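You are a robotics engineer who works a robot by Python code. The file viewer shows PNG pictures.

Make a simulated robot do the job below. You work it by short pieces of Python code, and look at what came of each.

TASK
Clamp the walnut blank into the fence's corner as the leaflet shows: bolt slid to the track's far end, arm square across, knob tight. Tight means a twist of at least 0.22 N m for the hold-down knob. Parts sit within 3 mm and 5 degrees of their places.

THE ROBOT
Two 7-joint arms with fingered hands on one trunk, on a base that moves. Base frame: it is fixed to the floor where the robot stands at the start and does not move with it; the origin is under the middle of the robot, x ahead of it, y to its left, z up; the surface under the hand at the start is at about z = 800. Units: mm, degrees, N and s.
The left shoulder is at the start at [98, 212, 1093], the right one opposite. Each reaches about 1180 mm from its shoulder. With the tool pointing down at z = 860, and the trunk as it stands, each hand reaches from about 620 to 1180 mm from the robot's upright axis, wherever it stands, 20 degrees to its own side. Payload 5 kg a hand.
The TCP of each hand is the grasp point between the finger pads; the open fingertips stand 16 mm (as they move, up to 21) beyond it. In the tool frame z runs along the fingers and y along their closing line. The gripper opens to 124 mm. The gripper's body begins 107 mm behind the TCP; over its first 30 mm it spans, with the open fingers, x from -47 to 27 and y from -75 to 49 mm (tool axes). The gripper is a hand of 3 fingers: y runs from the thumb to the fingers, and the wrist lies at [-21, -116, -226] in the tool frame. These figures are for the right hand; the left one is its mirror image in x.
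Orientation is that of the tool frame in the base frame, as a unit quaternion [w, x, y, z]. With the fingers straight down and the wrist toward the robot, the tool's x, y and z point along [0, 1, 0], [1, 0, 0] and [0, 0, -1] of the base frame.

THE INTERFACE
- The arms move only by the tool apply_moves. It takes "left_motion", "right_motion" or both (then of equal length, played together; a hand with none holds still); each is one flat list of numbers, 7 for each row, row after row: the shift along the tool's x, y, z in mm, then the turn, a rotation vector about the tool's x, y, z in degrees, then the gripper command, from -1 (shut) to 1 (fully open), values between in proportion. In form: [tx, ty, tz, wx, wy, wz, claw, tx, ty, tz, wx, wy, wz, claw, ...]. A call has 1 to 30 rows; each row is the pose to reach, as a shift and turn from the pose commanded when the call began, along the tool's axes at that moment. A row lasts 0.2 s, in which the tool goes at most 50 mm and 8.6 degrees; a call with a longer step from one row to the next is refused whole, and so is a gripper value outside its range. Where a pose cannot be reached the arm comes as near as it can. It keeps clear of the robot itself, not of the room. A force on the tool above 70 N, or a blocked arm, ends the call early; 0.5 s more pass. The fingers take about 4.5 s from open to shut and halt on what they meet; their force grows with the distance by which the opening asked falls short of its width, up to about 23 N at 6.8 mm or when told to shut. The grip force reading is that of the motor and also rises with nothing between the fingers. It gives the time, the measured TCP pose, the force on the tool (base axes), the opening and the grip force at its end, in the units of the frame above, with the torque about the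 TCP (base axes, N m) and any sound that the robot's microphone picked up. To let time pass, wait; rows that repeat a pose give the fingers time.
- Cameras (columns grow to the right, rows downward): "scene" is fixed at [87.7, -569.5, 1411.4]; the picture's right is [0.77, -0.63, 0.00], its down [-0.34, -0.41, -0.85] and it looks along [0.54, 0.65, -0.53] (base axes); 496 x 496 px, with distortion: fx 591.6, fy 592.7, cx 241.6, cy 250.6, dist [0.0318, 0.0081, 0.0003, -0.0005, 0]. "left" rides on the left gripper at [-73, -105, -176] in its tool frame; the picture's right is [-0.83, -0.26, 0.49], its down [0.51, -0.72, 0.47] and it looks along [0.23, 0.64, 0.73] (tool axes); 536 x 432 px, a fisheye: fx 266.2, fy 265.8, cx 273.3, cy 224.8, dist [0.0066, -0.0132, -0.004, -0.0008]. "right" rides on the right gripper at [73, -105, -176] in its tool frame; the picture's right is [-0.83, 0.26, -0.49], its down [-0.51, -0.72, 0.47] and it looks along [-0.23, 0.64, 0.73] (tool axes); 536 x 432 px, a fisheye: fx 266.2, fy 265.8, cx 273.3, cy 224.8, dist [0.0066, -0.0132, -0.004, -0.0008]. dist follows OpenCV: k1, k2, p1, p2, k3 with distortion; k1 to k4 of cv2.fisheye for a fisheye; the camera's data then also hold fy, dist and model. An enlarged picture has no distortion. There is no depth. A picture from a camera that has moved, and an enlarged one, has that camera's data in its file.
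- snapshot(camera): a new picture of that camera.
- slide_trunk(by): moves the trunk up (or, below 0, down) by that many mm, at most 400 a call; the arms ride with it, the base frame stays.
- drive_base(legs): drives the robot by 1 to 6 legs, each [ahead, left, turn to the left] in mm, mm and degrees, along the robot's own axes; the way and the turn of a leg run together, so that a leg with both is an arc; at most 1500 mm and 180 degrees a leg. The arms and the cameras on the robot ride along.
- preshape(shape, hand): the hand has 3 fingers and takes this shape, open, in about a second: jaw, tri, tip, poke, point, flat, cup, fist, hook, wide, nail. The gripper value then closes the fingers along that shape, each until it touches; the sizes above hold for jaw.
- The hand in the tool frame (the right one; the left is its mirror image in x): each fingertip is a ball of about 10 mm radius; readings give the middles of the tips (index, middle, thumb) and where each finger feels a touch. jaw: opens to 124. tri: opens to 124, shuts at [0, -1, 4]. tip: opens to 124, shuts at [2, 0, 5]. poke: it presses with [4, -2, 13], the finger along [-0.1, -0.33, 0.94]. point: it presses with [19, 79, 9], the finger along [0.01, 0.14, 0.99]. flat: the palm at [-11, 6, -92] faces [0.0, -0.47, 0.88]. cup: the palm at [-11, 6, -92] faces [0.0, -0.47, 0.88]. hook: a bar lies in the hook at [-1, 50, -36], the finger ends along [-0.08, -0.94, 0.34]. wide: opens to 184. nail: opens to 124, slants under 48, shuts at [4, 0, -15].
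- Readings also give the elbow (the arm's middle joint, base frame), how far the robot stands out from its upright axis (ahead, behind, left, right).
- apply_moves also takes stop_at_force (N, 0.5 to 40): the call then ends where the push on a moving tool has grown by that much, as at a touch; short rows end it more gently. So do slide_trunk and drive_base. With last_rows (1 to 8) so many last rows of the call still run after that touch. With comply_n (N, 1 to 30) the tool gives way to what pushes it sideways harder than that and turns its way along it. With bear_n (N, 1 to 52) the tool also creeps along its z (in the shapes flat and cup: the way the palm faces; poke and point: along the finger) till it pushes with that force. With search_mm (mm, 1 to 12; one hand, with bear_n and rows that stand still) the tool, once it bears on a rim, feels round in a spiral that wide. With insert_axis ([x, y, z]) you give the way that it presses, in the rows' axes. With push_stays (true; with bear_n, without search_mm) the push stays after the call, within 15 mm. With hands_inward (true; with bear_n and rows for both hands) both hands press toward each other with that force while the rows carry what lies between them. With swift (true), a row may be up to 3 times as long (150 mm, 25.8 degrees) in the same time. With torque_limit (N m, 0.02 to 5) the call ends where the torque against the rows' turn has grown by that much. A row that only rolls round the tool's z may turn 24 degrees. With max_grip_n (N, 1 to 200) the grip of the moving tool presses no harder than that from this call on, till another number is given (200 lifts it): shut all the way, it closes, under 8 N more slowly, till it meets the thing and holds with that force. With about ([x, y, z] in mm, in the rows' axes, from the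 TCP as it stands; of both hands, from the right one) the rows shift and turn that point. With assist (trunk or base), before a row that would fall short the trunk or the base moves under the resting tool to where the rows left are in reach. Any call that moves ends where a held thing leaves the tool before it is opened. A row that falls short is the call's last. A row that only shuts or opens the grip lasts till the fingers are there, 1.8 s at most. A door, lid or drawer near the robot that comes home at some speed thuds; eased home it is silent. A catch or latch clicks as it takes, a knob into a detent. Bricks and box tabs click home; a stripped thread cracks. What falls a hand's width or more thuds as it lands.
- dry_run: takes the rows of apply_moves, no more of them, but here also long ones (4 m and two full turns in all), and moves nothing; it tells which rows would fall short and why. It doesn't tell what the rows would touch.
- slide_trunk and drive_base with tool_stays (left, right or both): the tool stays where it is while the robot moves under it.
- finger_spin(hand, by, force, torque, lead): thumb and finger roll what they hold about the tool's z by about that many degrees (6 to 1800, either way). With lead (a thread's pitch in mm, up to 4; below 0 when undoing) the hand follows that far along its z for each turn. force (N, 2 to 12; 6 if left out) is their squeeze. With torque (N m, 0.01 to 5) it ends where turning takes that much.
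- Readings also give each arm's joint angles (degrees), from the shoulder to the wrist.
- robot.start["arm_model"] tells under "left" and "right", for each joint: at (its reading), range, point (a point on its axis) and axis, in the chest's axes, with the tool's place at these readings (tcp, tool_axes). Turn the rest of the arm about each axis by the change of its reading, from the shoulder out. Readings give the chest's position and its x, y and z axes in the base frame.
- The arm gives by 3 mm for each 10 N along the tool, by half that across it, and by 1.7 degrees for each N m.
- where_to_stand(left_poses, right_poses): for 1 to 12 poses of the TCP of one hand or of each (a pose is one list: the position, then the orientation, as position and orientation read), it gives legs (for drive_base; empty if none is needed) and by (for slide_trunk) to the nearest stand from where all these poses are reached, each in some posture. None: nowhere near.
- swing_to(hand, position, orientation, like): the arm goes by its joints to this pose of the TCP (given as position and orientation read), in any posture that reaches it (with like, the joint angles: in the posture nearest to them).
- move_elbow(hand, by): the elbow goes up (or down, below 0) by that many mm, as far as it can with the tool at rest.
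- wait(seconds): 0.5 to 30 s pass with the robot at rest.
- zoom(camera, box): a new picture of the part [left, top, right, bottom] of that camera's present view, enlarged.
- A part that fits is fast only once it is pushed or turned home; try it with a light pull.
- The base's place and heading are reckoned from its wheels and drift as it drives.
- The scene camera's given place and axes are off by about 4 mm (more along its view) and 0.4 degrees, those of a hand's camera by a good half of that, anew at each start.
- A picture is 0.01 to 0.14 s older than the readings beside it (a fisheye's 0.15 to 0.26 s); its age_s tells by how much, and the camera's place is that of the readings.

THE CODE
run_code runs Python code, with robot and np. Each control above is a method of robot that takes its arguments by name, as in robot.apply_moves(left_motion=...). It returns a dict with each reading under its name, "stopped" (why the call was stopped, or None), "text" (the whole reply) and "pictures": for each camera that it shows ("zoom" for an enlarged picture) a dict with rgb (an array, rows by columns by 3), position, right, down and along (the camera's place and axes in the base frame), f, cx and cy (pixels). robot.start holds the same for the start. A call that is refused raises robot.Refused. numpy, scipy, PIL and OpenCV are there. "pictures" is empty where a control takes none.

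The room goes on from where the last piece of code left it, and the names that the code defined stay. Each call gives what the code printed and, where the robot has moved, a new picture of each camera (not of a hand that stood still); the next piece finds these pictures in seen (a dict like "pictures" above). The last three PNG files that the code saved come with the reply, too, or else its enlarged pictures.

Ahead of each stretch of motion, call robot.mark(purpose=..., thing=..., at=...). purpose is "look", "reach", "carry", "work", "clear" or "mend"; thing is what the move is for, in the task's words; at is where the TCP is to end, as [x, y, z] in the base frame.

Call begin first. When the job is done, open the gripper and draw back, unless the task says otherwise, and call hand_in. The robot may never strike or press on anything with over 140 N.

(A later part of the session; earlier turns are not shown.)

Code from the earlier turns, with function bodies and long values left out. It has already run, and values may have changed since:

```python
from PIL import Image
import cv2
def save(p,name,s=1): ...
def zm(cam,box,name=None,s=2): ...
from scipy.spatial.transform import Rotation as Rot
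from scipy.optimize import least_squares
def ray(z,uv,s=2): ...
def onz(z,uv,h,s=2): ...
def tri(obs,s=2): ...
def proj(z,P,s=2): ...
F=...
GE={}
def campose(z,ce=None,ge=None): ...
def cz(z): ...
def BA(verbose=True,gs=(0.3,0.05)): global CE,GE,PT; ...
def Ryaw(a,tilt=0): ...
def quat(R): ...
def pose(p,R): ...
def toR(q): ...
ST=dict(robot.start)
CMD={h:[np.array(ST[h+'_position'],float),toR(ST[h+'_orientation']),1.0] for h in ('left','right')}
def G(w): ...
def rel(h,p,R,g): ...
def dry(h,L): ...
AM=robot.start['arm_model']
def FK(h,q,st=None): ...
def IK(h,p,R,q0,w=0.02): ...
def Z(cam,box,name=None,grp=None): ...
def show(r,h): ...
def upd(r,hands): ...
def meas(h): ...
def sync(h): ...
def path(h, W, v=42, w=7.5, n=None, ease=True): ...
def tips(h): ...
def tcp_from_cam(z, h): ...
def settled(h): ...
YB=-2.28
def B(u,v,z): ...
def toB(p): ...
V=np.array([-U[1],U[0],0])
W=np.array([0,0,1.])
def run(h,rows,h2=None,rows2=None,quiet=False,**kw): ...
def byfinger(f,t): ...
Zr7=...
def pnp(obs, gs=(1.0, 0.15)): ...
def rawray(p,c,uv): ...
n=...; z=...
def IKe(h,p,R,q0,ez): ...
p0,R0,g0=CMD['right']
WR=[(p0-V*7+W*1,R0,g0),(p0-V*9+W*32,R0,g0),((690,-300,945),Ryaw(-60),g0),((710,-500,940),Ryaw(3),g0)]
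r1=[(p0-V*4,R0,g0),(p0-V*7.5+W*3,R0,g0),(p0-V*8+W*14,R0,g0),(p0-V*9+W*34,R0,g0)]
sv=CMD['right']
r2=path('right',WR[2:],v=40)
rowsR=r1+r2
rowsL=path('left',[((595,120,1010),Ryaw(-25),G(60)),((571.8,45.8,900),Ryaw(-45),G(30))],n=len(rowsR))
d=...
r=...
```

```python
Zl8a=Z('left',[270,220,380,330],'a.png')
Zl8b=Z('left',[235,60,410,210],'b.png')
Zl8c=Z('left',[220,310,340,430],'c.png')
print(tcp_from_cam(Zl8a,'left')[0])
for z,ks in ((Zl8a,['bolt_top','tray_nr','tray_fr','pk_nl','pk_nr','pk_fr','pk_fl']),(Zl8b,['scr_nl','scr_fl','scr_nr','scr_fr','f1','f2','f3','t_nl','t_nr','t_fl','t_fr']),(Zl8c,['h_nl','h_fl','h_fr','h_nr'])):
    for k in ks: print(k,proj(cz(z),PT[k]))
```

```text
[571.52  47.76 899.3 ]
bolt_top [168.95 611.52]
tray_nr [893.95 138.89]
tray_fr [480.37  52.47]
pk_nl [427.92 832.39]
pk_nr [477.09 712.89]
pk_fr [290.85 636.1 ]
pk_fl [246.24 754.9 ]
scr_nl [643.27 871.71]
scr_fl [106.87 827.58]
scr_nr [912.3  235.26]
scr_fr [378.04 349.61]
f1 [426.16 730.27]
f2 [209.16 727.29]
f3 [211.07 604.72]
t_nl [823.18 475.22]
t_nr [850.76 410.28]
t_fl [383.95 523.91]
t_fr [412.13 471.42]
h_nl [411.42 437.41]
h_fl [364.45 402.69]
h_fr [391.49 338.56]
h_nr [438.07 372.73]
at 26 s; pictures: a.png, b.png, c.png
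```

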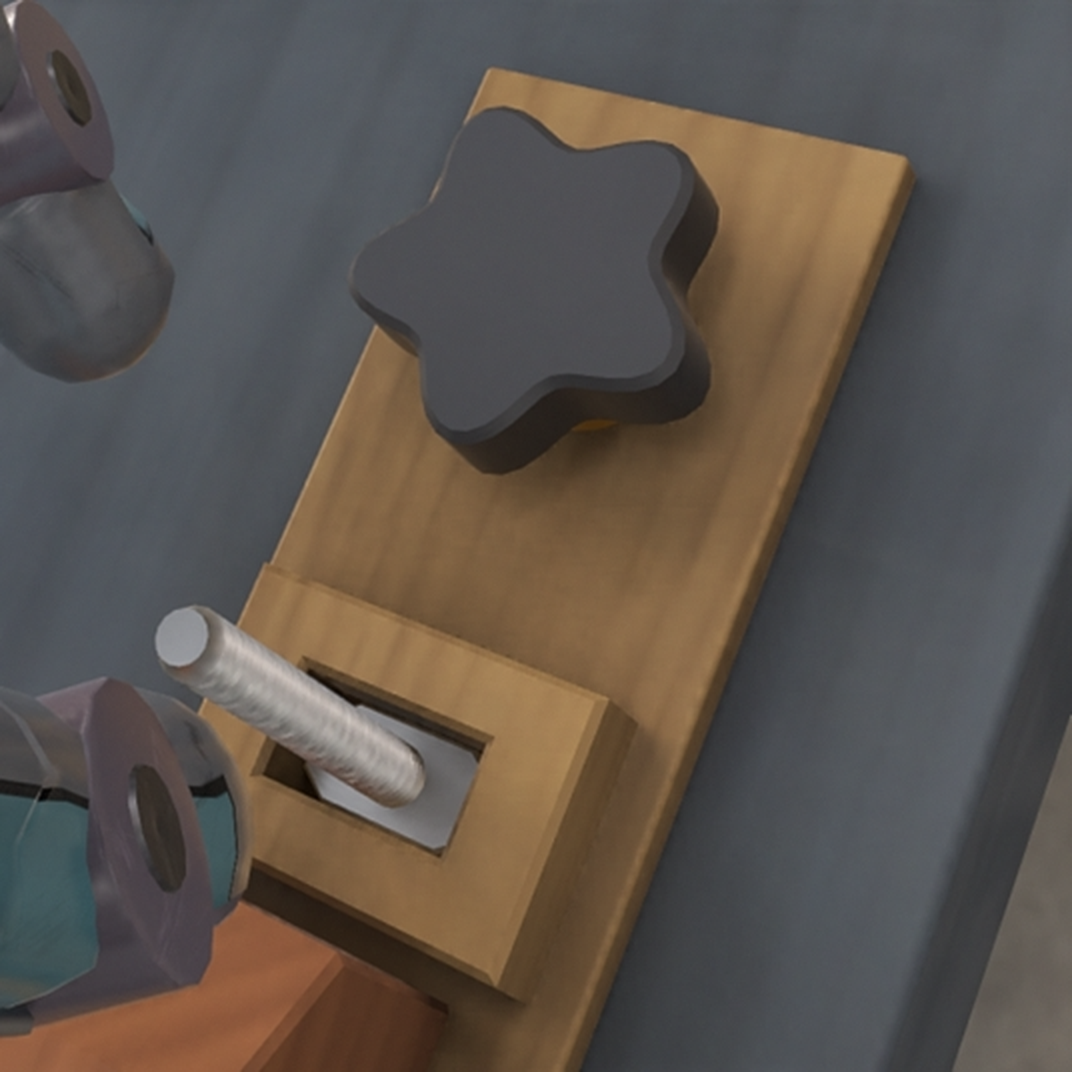

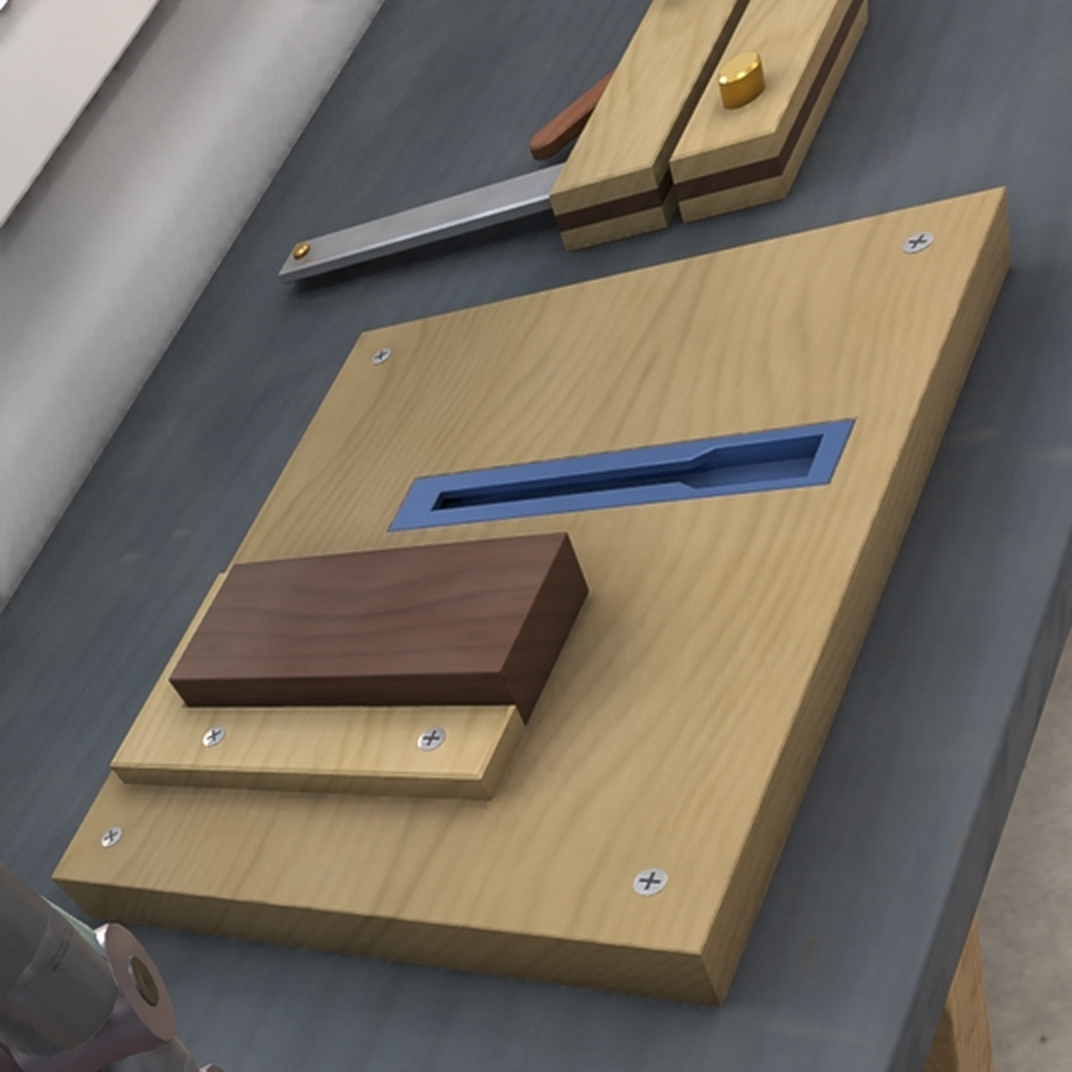

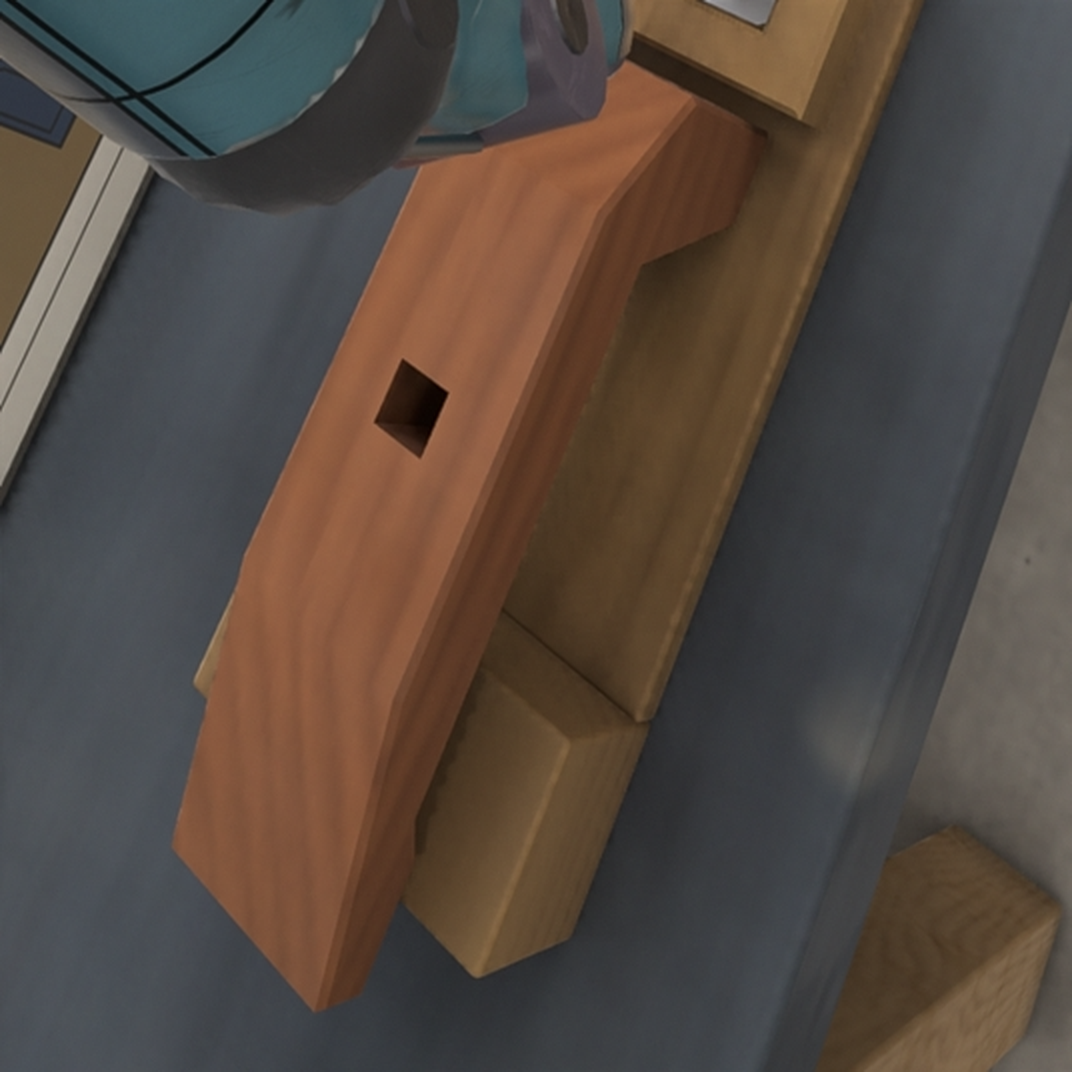

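```python
for k,uv in dict(bolt_top=(182,637),tray_nr=(906,159),tray_fr=(490,69),pk_nl=(441,854),pk_nr=(491,738),pk_fr=(303,659),pk_fl=(256,777)).items(): F[k].append((Zl8a,uv))
for k,uv in dict(scr_nl=(650,881),scr_fl=(111,835),scr_nr=(918,241),scr_fr=(380,355),f1=(431,738),f2=(213,735),t_nl=(829,484),t_nr=(857,418),t_fl=(387,531),t_fr=(415,478)).items(): F[k].append((Zl8b,uv))
for k,uv in dict(h_nl=(421,458),h_fl=(374,422),h_fr=(402,358),h_nr=(449,393)).items(): F[k].append((Zl8c,uv))
BA(verbose=['scr_fl','scr_nl','f1','fcorner','t_fl','bolt_top','tray_nr','pk_nl','pk_fr','h_nl','h_fl','h_fr','h_nr','s_nl','s_nr','s_wl','s_wr','s_fl','s_fr'],gs=(0.8,0.12))
Zs8=Z('scene',[195,235,285,325],'a.png')
p,R=tcp_from_cam(Zl8a,'left'); T=p+R.apply(ST['left_fingertips'])
print(T,proj(cz(Zs8),T),proj(cz(Zs8),PT['bolt_top']))
Zl8d=Z('left',[225,220,335,330],'b.png')
print(tcp_from_cam(Zl8d,'left')[0])
zz=dict(Zl8d);zz['grp']=None
print(proj(cz(zz),T))
def overlay(z,name,circles=(),lines=(),usegrp=True):
    zz=dict(z)
    if not usegrp: zz['grp']=None
    zz=cz(zz)
    im=np.array(Image.fromarray(z['rgb']).resize((z['rgb'].shape[1]*2,z['rgb'].shape[0]*2),Image.LANCZOS))
    for c,rad in circles:
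        d=c-zz['position'];d/=np.linalg.norm(d);a=np.cross(d,[0,0,1]);a/=np.linalg.norm(a);b=np.cross(d,a)
        t=np.linspace(0,2*np.pi,40);P=c+rad*(np.outer(np.cos(t),a)+np.outer(np.sin(t),b))
        cv2.polylines(im,[proj(zz,P).round().astype(np.int32)],True,(255,255,0),1,cv2.LINE_AA)
    for L in lines: cv2.polylines(im,[proj(zz,np.array(L)).round().astype(np.int32)],False,(0,255,0),1,cv2.LINE_AA)
    Image.fromarray(im).save(name)
overlay(Zs8,'a.png',[(t,10) for t in T]);overlay(Zl8d,'b.png',[(t,10) for t in T],usegrp=False)
```

```text
scene [-5.25  1.53  4.59  0.28  0.07  0.14]
left [-0.34 -2.14 -3.79  0.2  -0.01  0.09]
right [-0.45 -1.49 -3.23  0.   -0.1  -0.14]
l0 [ 0.09  0.41 -0.46  0.05 -0.01  0.02]
l2 [ 0.28 -0.06 -0.04  0.01  0.01  0.01]
l9 [-0.46 -0.84  0.24  0.04 -0.01  0.02]
r0 [-0.    0.17 -0.03 -0.15  0.04  0.09]
r1 [ 0.1  -0.21 -0.46 -0.07  0.03 -0.03]
r2 [-0.48 -0.19  0.93 -0.01  0.02  0.08]
r5 [ 0.27 -0.07 -0.59  0.36 -0.18 -0.29]
scr_nl [ 563.69 -106.26  825.16] [0.74 0.76 0.78] [0.4, 0.5, 1.0, 0.3, 0.6, 0.8]
scr_fl [ 747.58 -114.27  825.14] [0.74 0.72 0.78] [0.7, 1.0, 0.7, 0.4, 0.9, 1.9, 0.3]
f1 [ 634.37 -143.45  834.97] [0.72 0.71 0.76] [0.5, 0.5, 0.4, 0.4, 0.2, 0.1]
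fcorner [ 733.94 -160.59  833.72] [0.74 0.74 0.77] [0.3, 0.3, 0.2]
t_fl [ 695.37 -242.41  824.12] [0.77 0.77 0.78] [0.7, 1.7, 0.9, 1.1, 0.7]
bolt_top [572.06  46.23 867.95] [0.76 0.78 0.82] [1.2, 1.0, 0.8, 0.2]
tray_nr [538.62 -47.12 805.68] [0.74 0.78 0.82] [0.8, 0.7, 1.2, 0.5]
pk_nl [559.68  53.37 818.12] [0.77 0.8  0.86] [0.4, 0.3, 1.0, 0.7]
pk_fr [584.95  38.07 818.23] [0.76 0.78 0.85] [1.0, 1.0, 0.4, 0.5]
s_nl [ 562.14 -240.7   824.34] [0.77 0.77 0.81] [0.7, 0.8]
s_nr [ 561.47 -257.3   824.37] [0.78 0.78 0.81] [1.3, 1.1]
s_fl [ 682.05 -249.42  824.33] [0.81 0.78 0.81] [0.9, 1.0]
s_fr [ 681.7  -258.49  824.34] [0.81 0.78 0.81] [0.9, 1.4]
s_wl [ 592.23 -242.    824.33] [0.77 0.77 0.81] [0.7, 0.9]
s_wr [ 591.72 -258.69  824.36] [0.78 0.78 0.81] [0.8, 0.8]
h_nl [570.77 127.94 852.4 ] [0.82 0.84 0.92] [0.4, 0.3, 0.1]
h_fl [579.96 127.67 852.55] [0.82 0.84 0.92] [0.7, 0.3, 0.3]
h_fr [579.48 118.42 852.96] [0.82 0.83 0.92] [0.8, 0.8, 0.6]
h_nr [570.33 118.86 852.73] [0.82 0.83 0.92] [0.5, 0.5, 0.6]
[[581.25  21.54 894.51]
 [598.12  39.46 895.02]
 [552.61  66.32 895.38]] [[586.93 399.17]
 [596.41 301.69]
 [233.13 331.3 ]] [428.19 500.9 ]
[571.52  47.76 899.3 ]
[[518.56 300.08]
 [308.76 425.4 ]
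 [570.67 854.8 ]]
at 26 s; pictures: a.png, b.png
```

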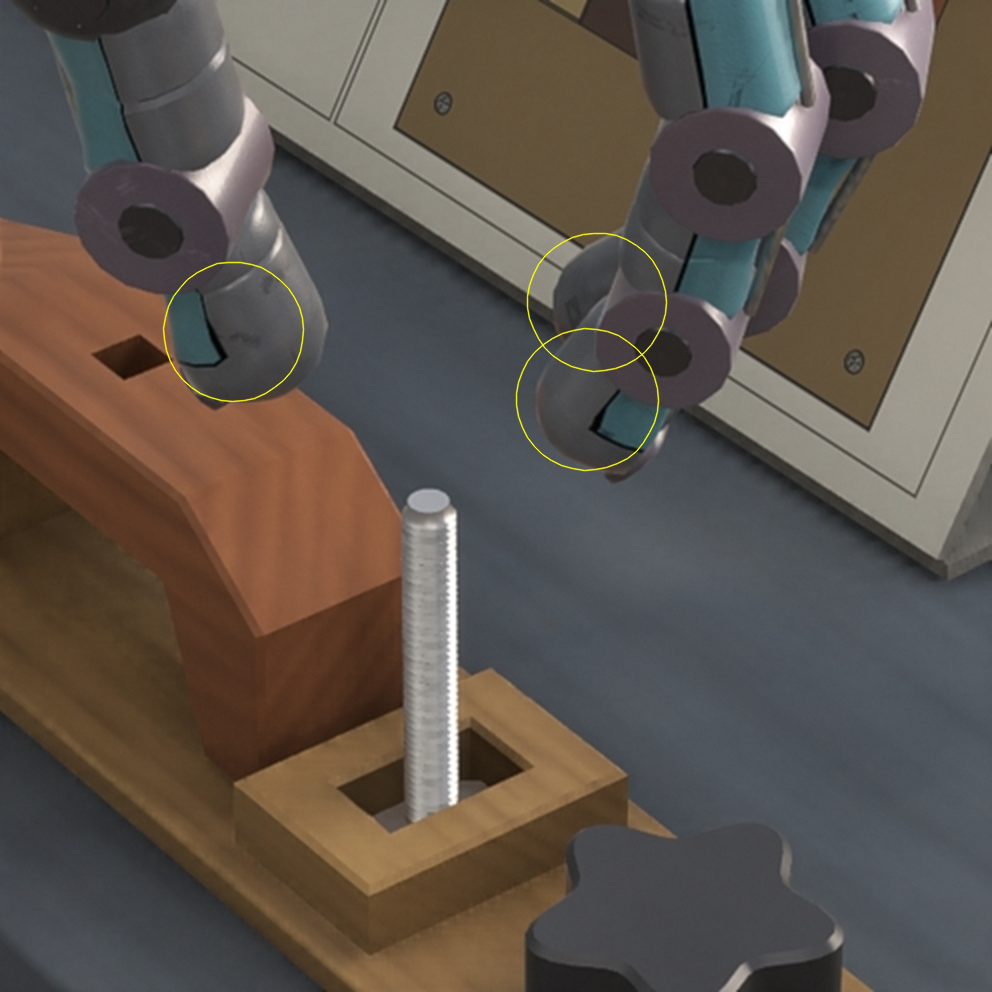

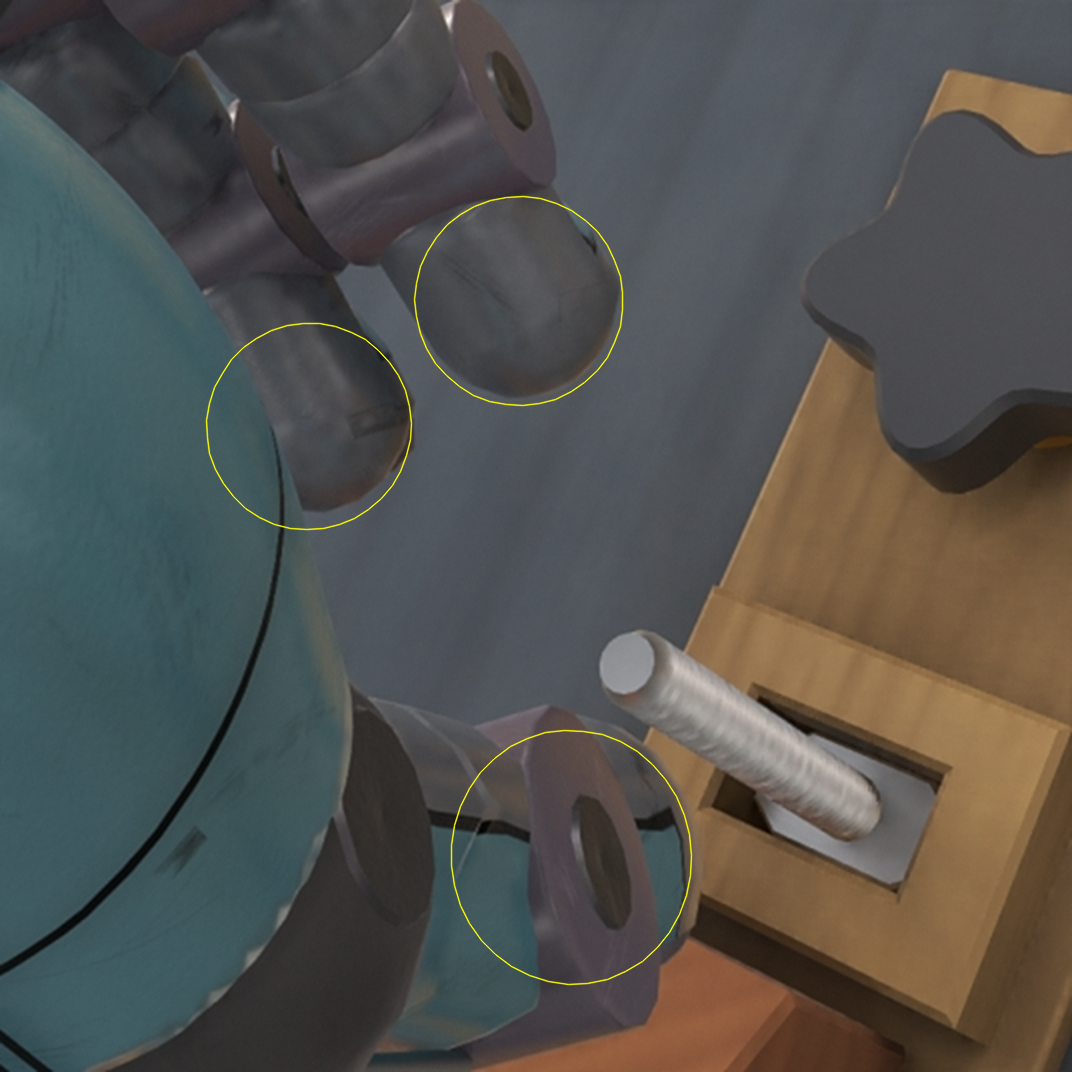

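```python
print('heel corner',tri([(cz(Zs8),(261,635)),(cz(Zl8a),(343,957))]))
robot.mark(purpose='reach',thing='bolt',at=[571.5,47.5,856])
r=robot.preshape(shape='tip',hand='left'); upd(r,['left']); print(r['left_fingertips'],r['left_opening'])
CMD['left'][2]=G(26)
rows=path('left',[((571.5,47.3,888),Ryaw(YB),G(26)),((571.5,47.5,868),Ryaw(YB),G(26))],v=8,w=5)
rows+=[rows[-1]]
print(len(rows))
r=run('left',rows)
def truetcp(z,h):
    # tool pose implied by the picture's fitted pose
    e=GE.get(z['grp'],np.zeros(6)); C=np.stack([z['right'],z['down'],z['along']],1)
    C2=C@Rot.from_rotvec(np.radians(e[3:])).as_matrix()
    return tcp_from_cam(dict(position=z['position']+C@e[:3],right=C2[:,0],down=C2[:,1],along=C2[:,2]),h)
Zs9=Z('scene',[195,245,285,335]); Zl9=Z('left',[230,215,340,325])
p,R=tcp_from_cam(Zl9,'left'); T=p+R.apply(ST['left_fingertips']); print(p,T)
bl=[PT['bolt_top'],PT['bolt_top']-[0,0,58]]
overlay(Zs9,'a.png',[(t,10) for t in T],[bl]);overlay(Zl9,'b.png',[(t,10) for t in T],[bl])
```

```text
heel corner (array([557.23,  68.02, 838.54]), array([0.13, 0.13]))
[[-1.1, 70.1, 2.7], [12.8, -3.3, -53.8], [-0.1, -71.4, 1.8]] 110.1
15
stopped: None t 29.9
   left_position [571.5, 48.3, 866.8]
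   left_orientation [0.0, 0.721, 0.693, 0.002]
   left_force [-0.6, 0.7, -0.2]
   left_torque [0.0, 0.04, 0.01]
   left_opening 25.6
   left_grip_force 0.0
   left_shape tip
   left_fingertips [[-1.4, 21.7, 5.1], [12.6, -3.6, -56.8], [0.4, -23.4, 3.0]]
   left_joint angles [108.8, 41.8, -72.2, 139.9, 48.3, -103.0, 84.2]
   left_elbow [461.2, 506.2, 989.2]
   left joints allow a turn about the tool's z of [260.0, -70.0]
   base [1.6, -0.1, -0.6] chest [82.8, 0.2, 1103.5]
   cmd [571.5  47.5 868. ] err [ 0.   0.8 -1.2] [ 0.16 -0.17  0.01]
[572.79  48.22 868.14] [[594.42  45.95 863.05]
 [569.65  60.82 924.97]
 [549.43  49.57 865.12]]
at 30 s; pictures: scene, left, a.png, b.png
```

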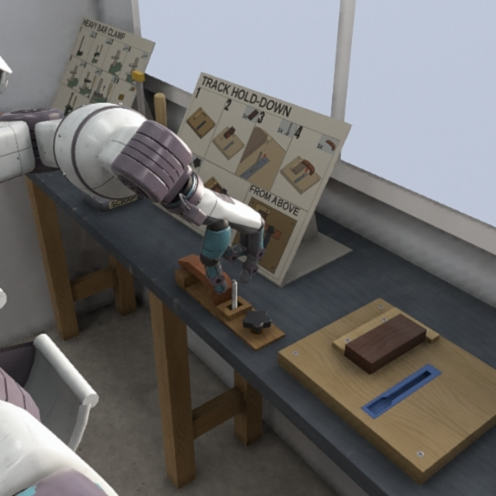

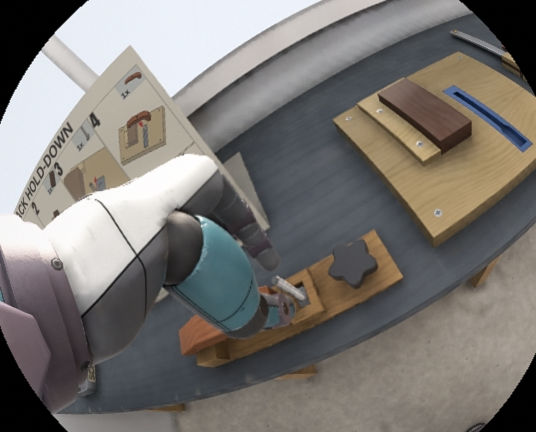

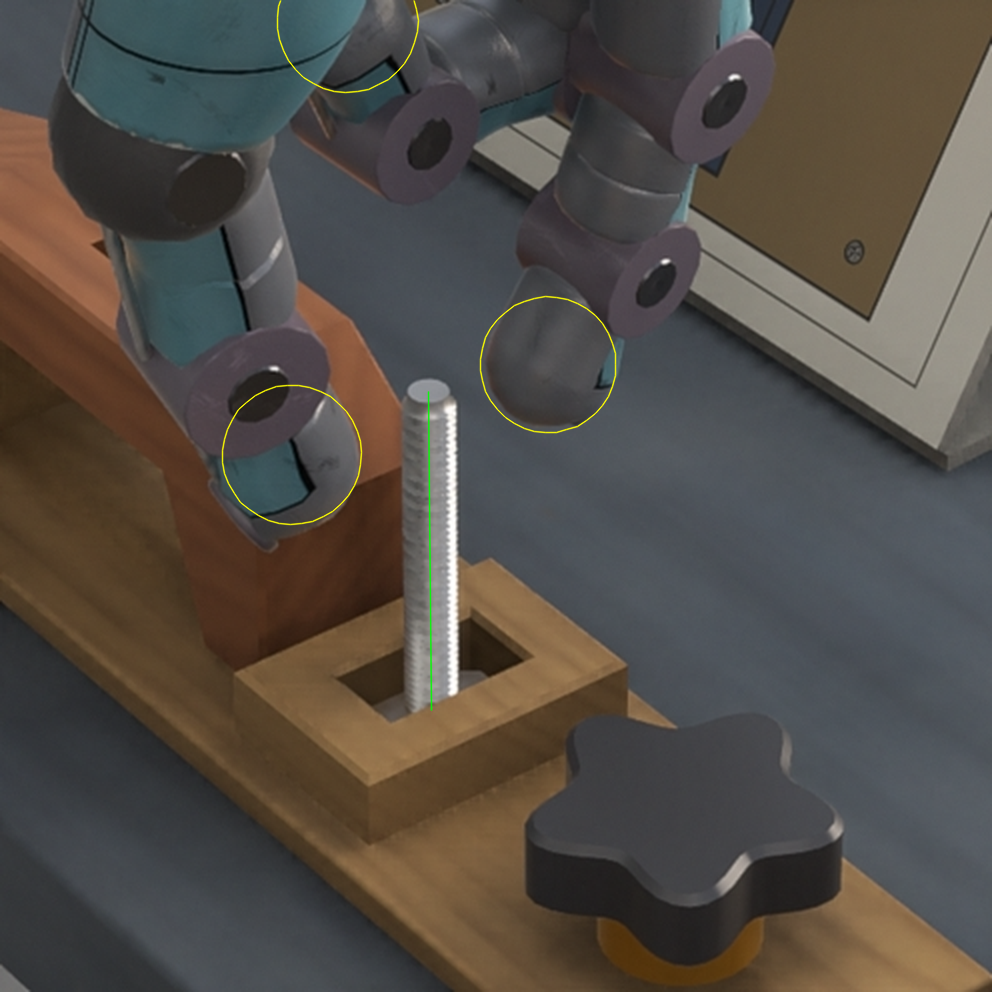

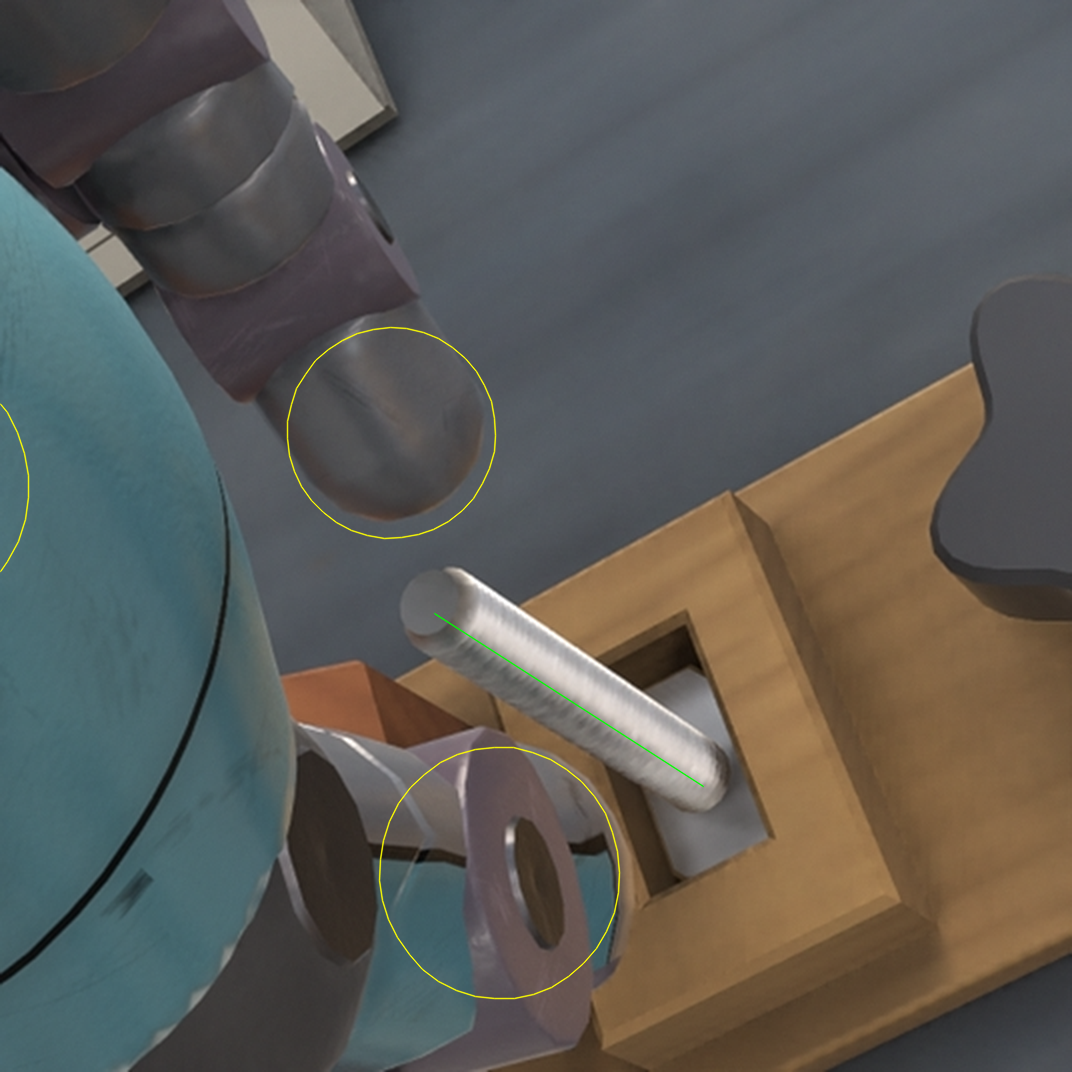

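```python
def rawpx(cam,P):
    p=robot.snapshot(camera=cam)['pictures'][cam]; p['cam']=cam
    o,C=campose(p); q=(np.atleast_2d(P)-o)@C
    K=np.array([[p['f'],0,p['cx']],[0,p['fy'],p['cy']],[0,0,1]])
    if p['model']=='fisheye': uv=cv2.fisheye.projectPoints(q[None].astype(float),np.zeros(3),np.zeros(3),K,p['dist'])[0][0]
    else: uv=cv2.projectPoints(q.astype(float),np.zeros(3),np.zeros(3),K,p['dist'])[0][:,0]
    uv[q[:,2]<=0]=-999
    return uv
def Zat(cam,P,half=40,name=None):
    u,v=rawpx(cam,P)[0]; Wd,Ht=(496,496) if cam=='scene' else (536,432)
    return Z(cam,[max(0,u-half),max(0,v-half),min(Wd,u+half),min(Ht,v+half)],name)
SCR=['scr_nl','scr_fl','scr_nr','scr_fr','f1','f2','f3']
def findscrews(cam):
    obs=[];tiles=[]
    for k,(u,v) in zip(SCR,rawpx(cam,np.array([PT[k] for k in SCR]))):
        if not(12<u<524 and 12<v<420): continue
        try: z=Z(cam,[max(0,u-22),max(0,v-22),min(536,u+22),min(432,v+22)])
        except Exception as e: print(k,e); continue
        c=cz(z); n=121; g=np.linspace(-12,12,n); X,Y=np.meshgrid(g,g)
        P=PT[k]+np.stack([X,Y,0*X],-1); m=proj(c,P.reshape(-1,3),s=1).reshape(n,n,2).astype(np.float32)
        t=cv2.remap(z['rgb'],m[...,0],m[...,1],cv2.INTER_LINEAR); f=cv2.GaussianBlur(t.astype(np.float32),(0,0),1)
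        ch=(f[...,0]-f[...,2]); bg=np.median(ch); mask=(ch<bg*0.5).astype(np.uint8)
        nl,lab,st,ce=cv2.connectedComponentsWithStats(mask)
        best=[i for i in range(1,nl) if 950<st[i,4]<1600 and abs(st[i,2]-st[i,3])<6 and st[i,2]<48 and np.linalg.norm(ce[i]-60)<32]
        tiles.append(t)
        if len(best)==1:
            Q=PT[k]+np.r_[(ce[best[0]]-60)*0.2,0]; obs.append((k,z,proj(c,Q)))
    if tiles: Image.fromarray(np.hstack(tiles)).save('t.png')
    return obs
ob=findscrews('left'); print([o[0] for o in ob])
for k,z,uv in ob: F[k].append((z,uv))
for k,uv in dict(bolt_top=(430,603),pk_nl=(644,908),pk_nr=(776,838),pk_fr=(688,610)).items(): F[k].append((Zl9,uv))
BA(verbose=['scr_fl','scr_nl','f1','f2','fcorner','bolt_top','pk_nl','pk_nr','pk_fr'],gs=(0.8,0.12))
p,R=truetcp(Zl9,'left'); print('true tcp',p,'cmd',CMD['left'][0],(R*CMD['left'][1].inv()).as_rotvec(degrees=True)); print('bolt in tool',R.inv().apply(PT['bolt_top']-p))
i=tri([(cz(Zs9),(550,362)),(cz(Zl9),(383,420))]); print('index tip',i,R.inv().apply(i[0]-p))
```

```text
['scr_nl', 'scr_fl', 'scr_fr', 'f1', 'f2']
scene [-5.39  1.64  4.45  0.3   0.08  0.15]
left [-0.1  -1.55 -4.22  0.28 -0.06  0.1 ]
right [-0.5  -1.49 -3.37  0.02 -0.08 -0.13]
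l0 [ 0.03  0.18 -0.2   0.03 -0.    0.01]
l11 [ 0.36  0.59 -0.68  0.09 -0.05 -0.  ]
l2 [ 0.22 -0.09 -0.05  0.01  0.01 -0.01]
l9 [-0.68 -1.2   0.65 -0.01  0.01  0.05]
r0 [ 0.09  0.18  0.02 -0.16  0.03  0.1 ]
r1 [ 0.07 -0.27 -0.42 -0.06  0.04 -0.03]
r2 [-0.55 -0.39  0.9  -0.    0.04  0.06]
r5 [ 0.26  0.16 -0.69  0.42 -0.19 -0.27]
scr_nl [ 563.85 -106.22  825.17] [0.72 0.71 0.76] [0.3, 0.4, 0.6, 0.3, 0.7, 0.8, 0.4]
scr_fl [ 747.69 -114.17  825.11] [0.73 0.7  0.76] [0.5, 0.9, 0.5, 0.4, 1.0, 2.1, 0.4, 0.8]
f1 [ 634.48 -143.36  834.97] [0.7  0.68 0.75] [0.5, 0.5, 0.2, 0.4, 0.4, 0.3, 0.2]
f2 [ 714.41 -146.76  834.95] [0.72 0.69 0.75] [0.5, 0.7, 1.0, 1.3, 0.6, 1.0, 0.5, 0.7]
fcorner [ 734.04 -160.54  833.74] [0.73 0.71 0.76] [0.4, 0.4, 0.4]
bolt_top [572.18  46.32 867.98] [0.76 0.75 0.8 ] [1.4, 0.8, 1.2, 0.4, 0.7]
pk_nl [559.7   53.78 818.27] [0.78 0.78 0.85] [1.2, 2.2, 0.2, 3.3, 8.0]
pk_fr [585.18  38.02 818.3 ] [0.77 0.75 0.82] [1.8, 0.1, 0.6, 2.0, 3.3]
pk_nr [558.95  39.09 818.25] [0.77 0.76 0.83] [0.3, 1.7, 0.6, 1.5, 1.4]
true tcp [572.15  48.08 868.37] cmd [571.5  47.5 868. ] [ 0.13 -0.15 -0.07]
bolt in tool [-1.76  0.1   0.38]
index tip (array([595.31,  46.38, 863.  ]), array([0.08, 0.08])) [-0.77 23.19  5.43]
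at 30 s; pictures: t.png
```

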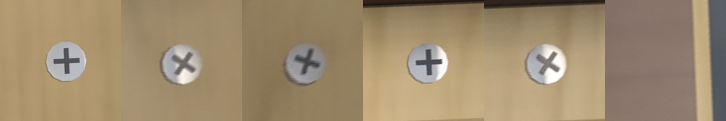

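```python
F['pk_nl'].pop()
p=np.array([571.5,46.7,853.]);R=Ryaw(YB)
robot.mark(purpose='reach',thing='bolt',at=list(p))
rows=path('left',[(p,R,G(17))],v=6)+[(p,R,-1)]*2
r=run('left',rows,max_grip_n=7)
def fixpose(cam,extra=()):
    ob=findscrews(cam); o=[(z,uv,PT[k]) for k,z,uv in ob]+list(extra); print([a[0] for a in ob])
    pnp(o,gs=(0.9,0.12)); p,R=truetcp(o[0][0],cam); print('true tcp',p,'minus cmd',p-CMD[cam][0],(R*CMD[cam][1].inv()).as_rotvec(degrees=True)); return p,R
p,R=fixpose('left')
Zs10=Z('scene',[195,245,285,335]); Zl10=Z('left',[240,235,330,325])
T=p+R.apply(ST['left_fingertips'])
bl=[PT['bolt_top'],PT['bolt_top']-[0,0,58]]
overlay(Zs10,'a.png',[],[bl]);overlay(Zl10,'b.png',[],[bl])
```

```text
stopped: None t 32.7
   left_position [571.2, 47.0, 852.3]
   left_orientation [0.0, 0.721, 0.693, 0.002]
   left_force [0.7, 0.6, 0.3]
   left_mean force [-0.17, -0.18, -0.29]
   left_torque [-0.01, -0.02, 0.01]
   left_opening 3.1
   left_grip_force 6.8
   left_shape tip
   left_fingertips [[-3.4, 10.2, 4.7], [12.3, -5.0, -66.1], [0.2, -11.8, 3.5]]
   left_touch [[-1.6, 2.8, 4.7], None, [-1.4, -4.4, 2.8]]
   left_joint angles [107.4, 42.0, -73.2, 140.0, 46.2, -102.3, 84.3]
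   left_elbow [460.6, 506.3, 981.4]
   right_mean force [-0.01, 0.03, 0.33]
   left joints allow a turn about the tool's z of [260.0, -70.0]
   base [1.6, -0.1, -0.6] chest [82.9, 0.1, 1103.5]
   cmd [571.5  46.7 853. ] err [-0.3  0.3 -0.7] [ 0.16 -0.17  0.01]
['scr_nl', 'scr_fl', 'scr_fr', 'f1', 'f2']
l12 [-0.21  0.29  0.28  0.09 -0.01 -0.  ] res px [-0.1  0.6  0.6 -0.2 -0.6 -0.2 -0.1 -0.4  0.2 -0. ]
true tcp [570.84  47.32 853.41] minus cmd [-0.66  0.62  0.41] [ 0.16 -0.14 -0.09]
at 33 s; pictures: scene, left, t.png, a.png, b.png
```

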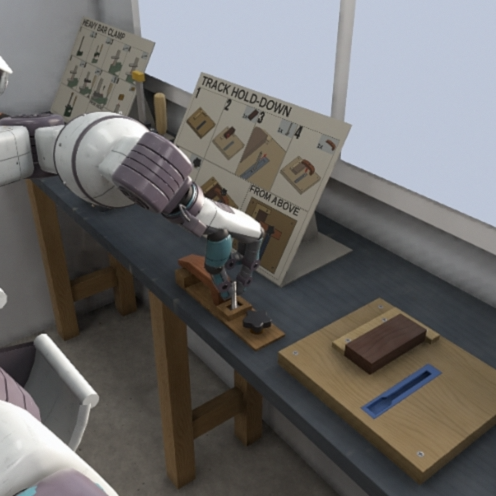

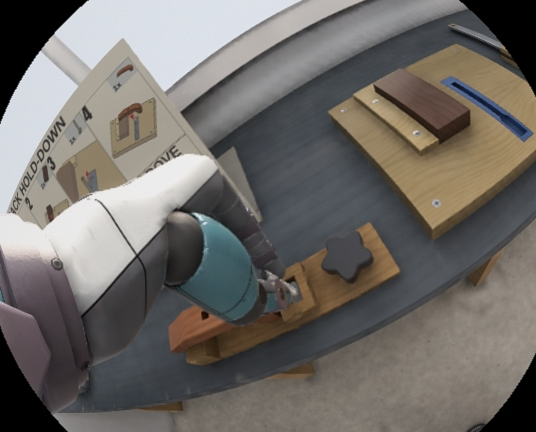

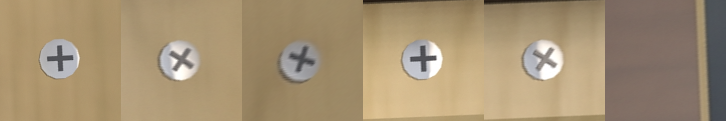

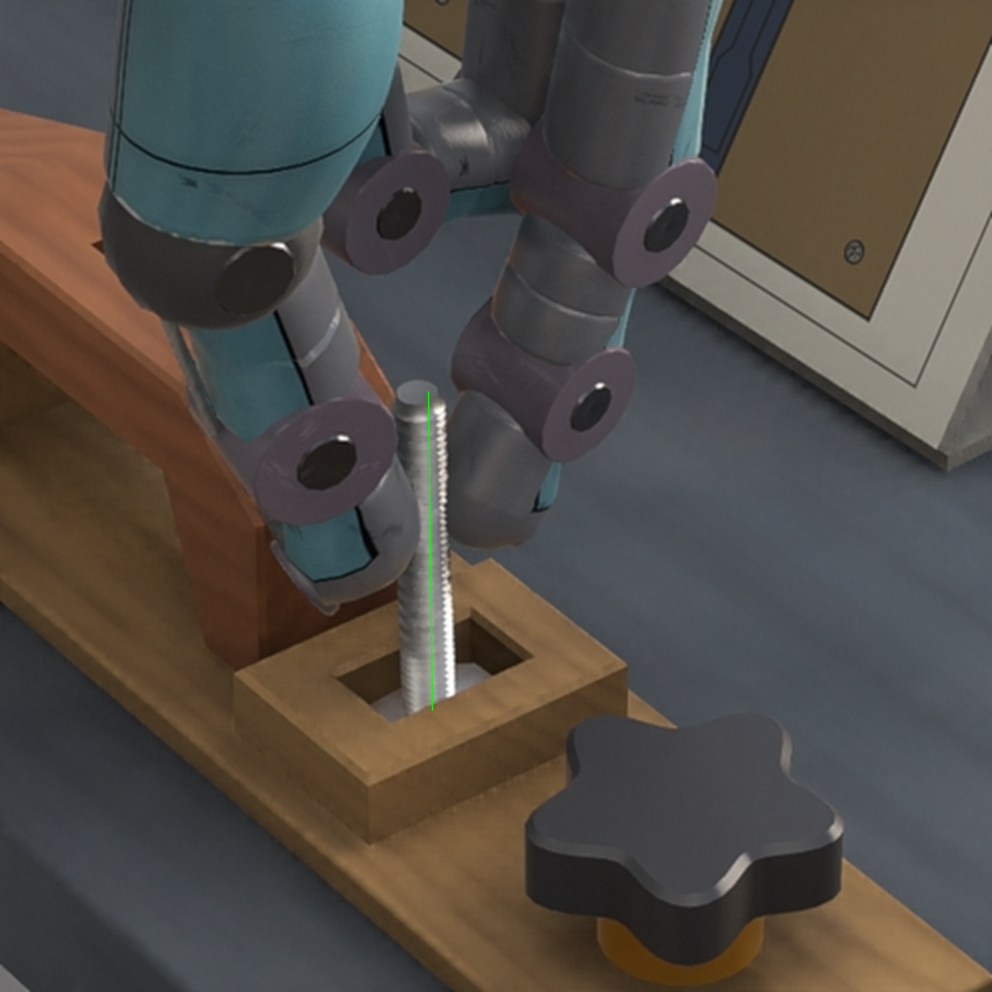

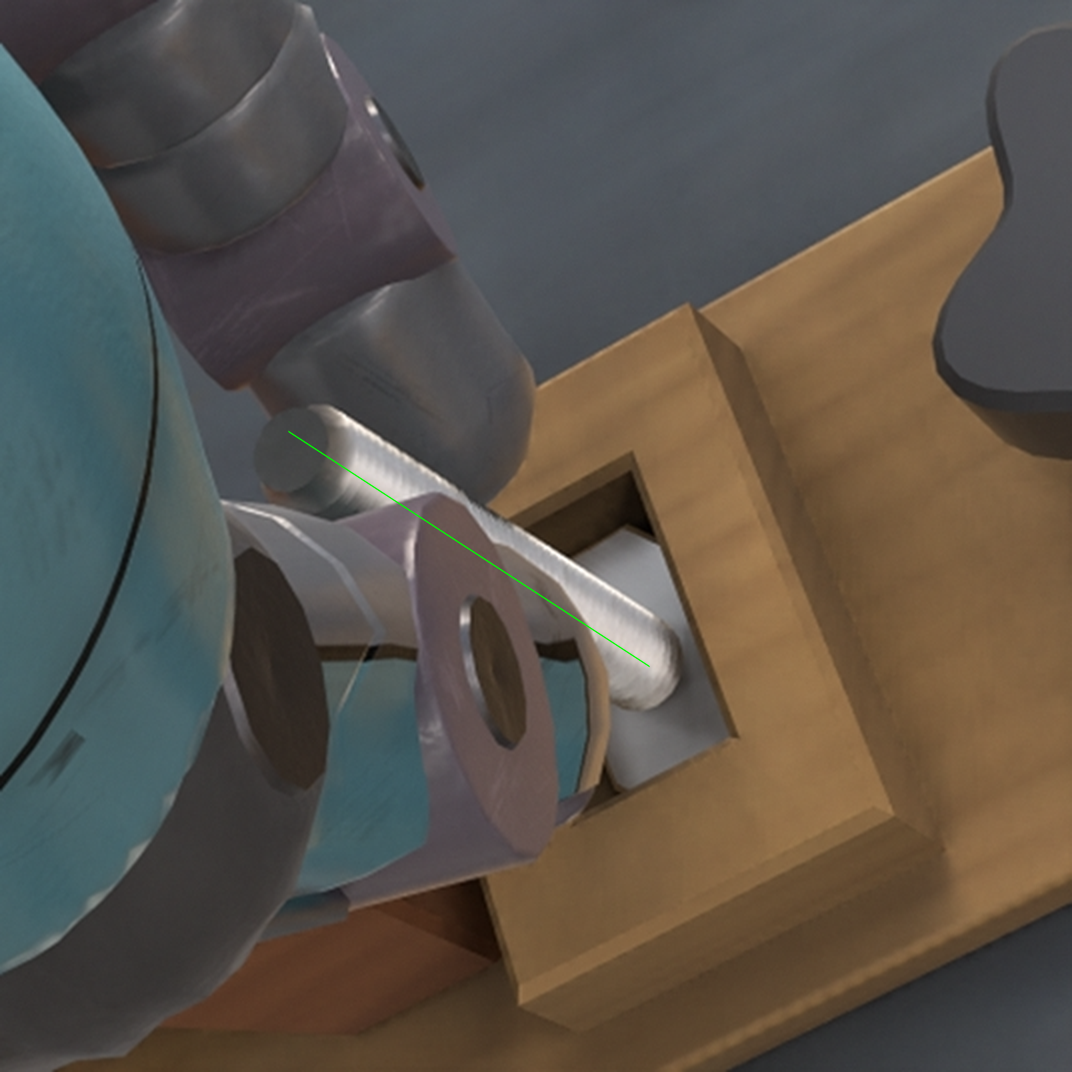

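```python
PK=np.mean([PT[k] for k in ('s_nl','s_nr','s_wl','s_wr')],0); END=np.mean([PT[k] for k in ('s_fl','s_fr')],0)
print(PK,END,np.degrees(np.arctan2(*(END-PK)[[1,0]])),toB(PK),toB(END))
p0,R,_=CMD['left']
tg=np.array([PK[0]-0.3,PK[1]+0.4,879])
robot.mark(purpose='carry',thing='bolt',at=[tg[0],tg[1],864])
r1=[(p0+W*d,R,-1) for d in (4,11,20,32)]
sv=CMD['left'];CMD['left']=list(r1[-1]); r2=path('left',[((572,25,908),R,-1),((574,-100,918),R,-1),((576.5,-232,902),R,-1),(tg,R,-1)],v=32);CMD['left']=sv
rows=r1+r2+[r2[-1]]
d=robot.dry_run(left_motion=sum([rel('left',*x) for x in rows],[])); print(len(rows),d['text'])
if 'short' not in d['text']:
    r=run('left',rows,max_grip_n=10)
    p,R=fixpose('left')
    Zs11=Zat('scene',PK+[0,0,30],42,'a.png'); Zl11=Z('left',[250,245,350,345],'b.png'); Zr11=Z('right',[0,200,70,300],'c.png')
```

```text
[ 576.94 -249.62  824.35] [ 681.96 -253.92  824.33] -2.346266779248121 [-153.43  -95.26  824.35] [-48.33 -95.38 824.33]
17 every row is in reach
left fingertips at the last pose, as now bent (base frame): [[586.0, -252.0, 874.0], [572.0, -235.0, 945.0], [563.0, -248.0, 875.0]]
stopped: None t 36.3
   left_position [577.0, -247.7, 877.5]
   left_orientation [-0.001, 0.721, 0.693, 0.002]
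   left_force [0.9, 0.3, -0.9]
   left_torque [-0.03, 0.01, -0.01]
   left_opening 4.0
   left_grip_force 10.5
   left_shape tip
   left_fingertips [[-3.4, 10.2, 4.7], [13.1, -3.0, -70.9], [0.0, -11.8, 3.6]]
   left_touch [[-2.1, 2.8, 5.0], None, [-1.7, -3.6, 2.7]]
   left_joint angles [128.2, 3.4, -90.5, 113.3, 56.5, -99.6, 104.8]
   left_elbow [577.0, 207.1, 1108.9]
   left joints allow a turn about the tool's z of [260.0, -90.0]
   base [1.6, -0.1, -0.6] chest [82.9, -0.1, 1103.6]
   cmd [ 576.64 -249.22  879.  ] err [ 0.36  1.52 -1.5 ] [ 0.24 -0.09  0.01]
['scr_nl', 'scr_nr', 'scr_fr']
l13 [-1.32 -0.95 -1.98 -0.03 -0.22  0.12] res px [-0.6 -0.3  0.7 -0.  -0.5  0.3]
true tcp [ 575.18 -248.87  880.61] minus cmd [-1.45  0.35  1.61] [ 0.46 -0.02  0.03]
at 36 s; pictures: scene, left, a.png, b.png, c.png
```

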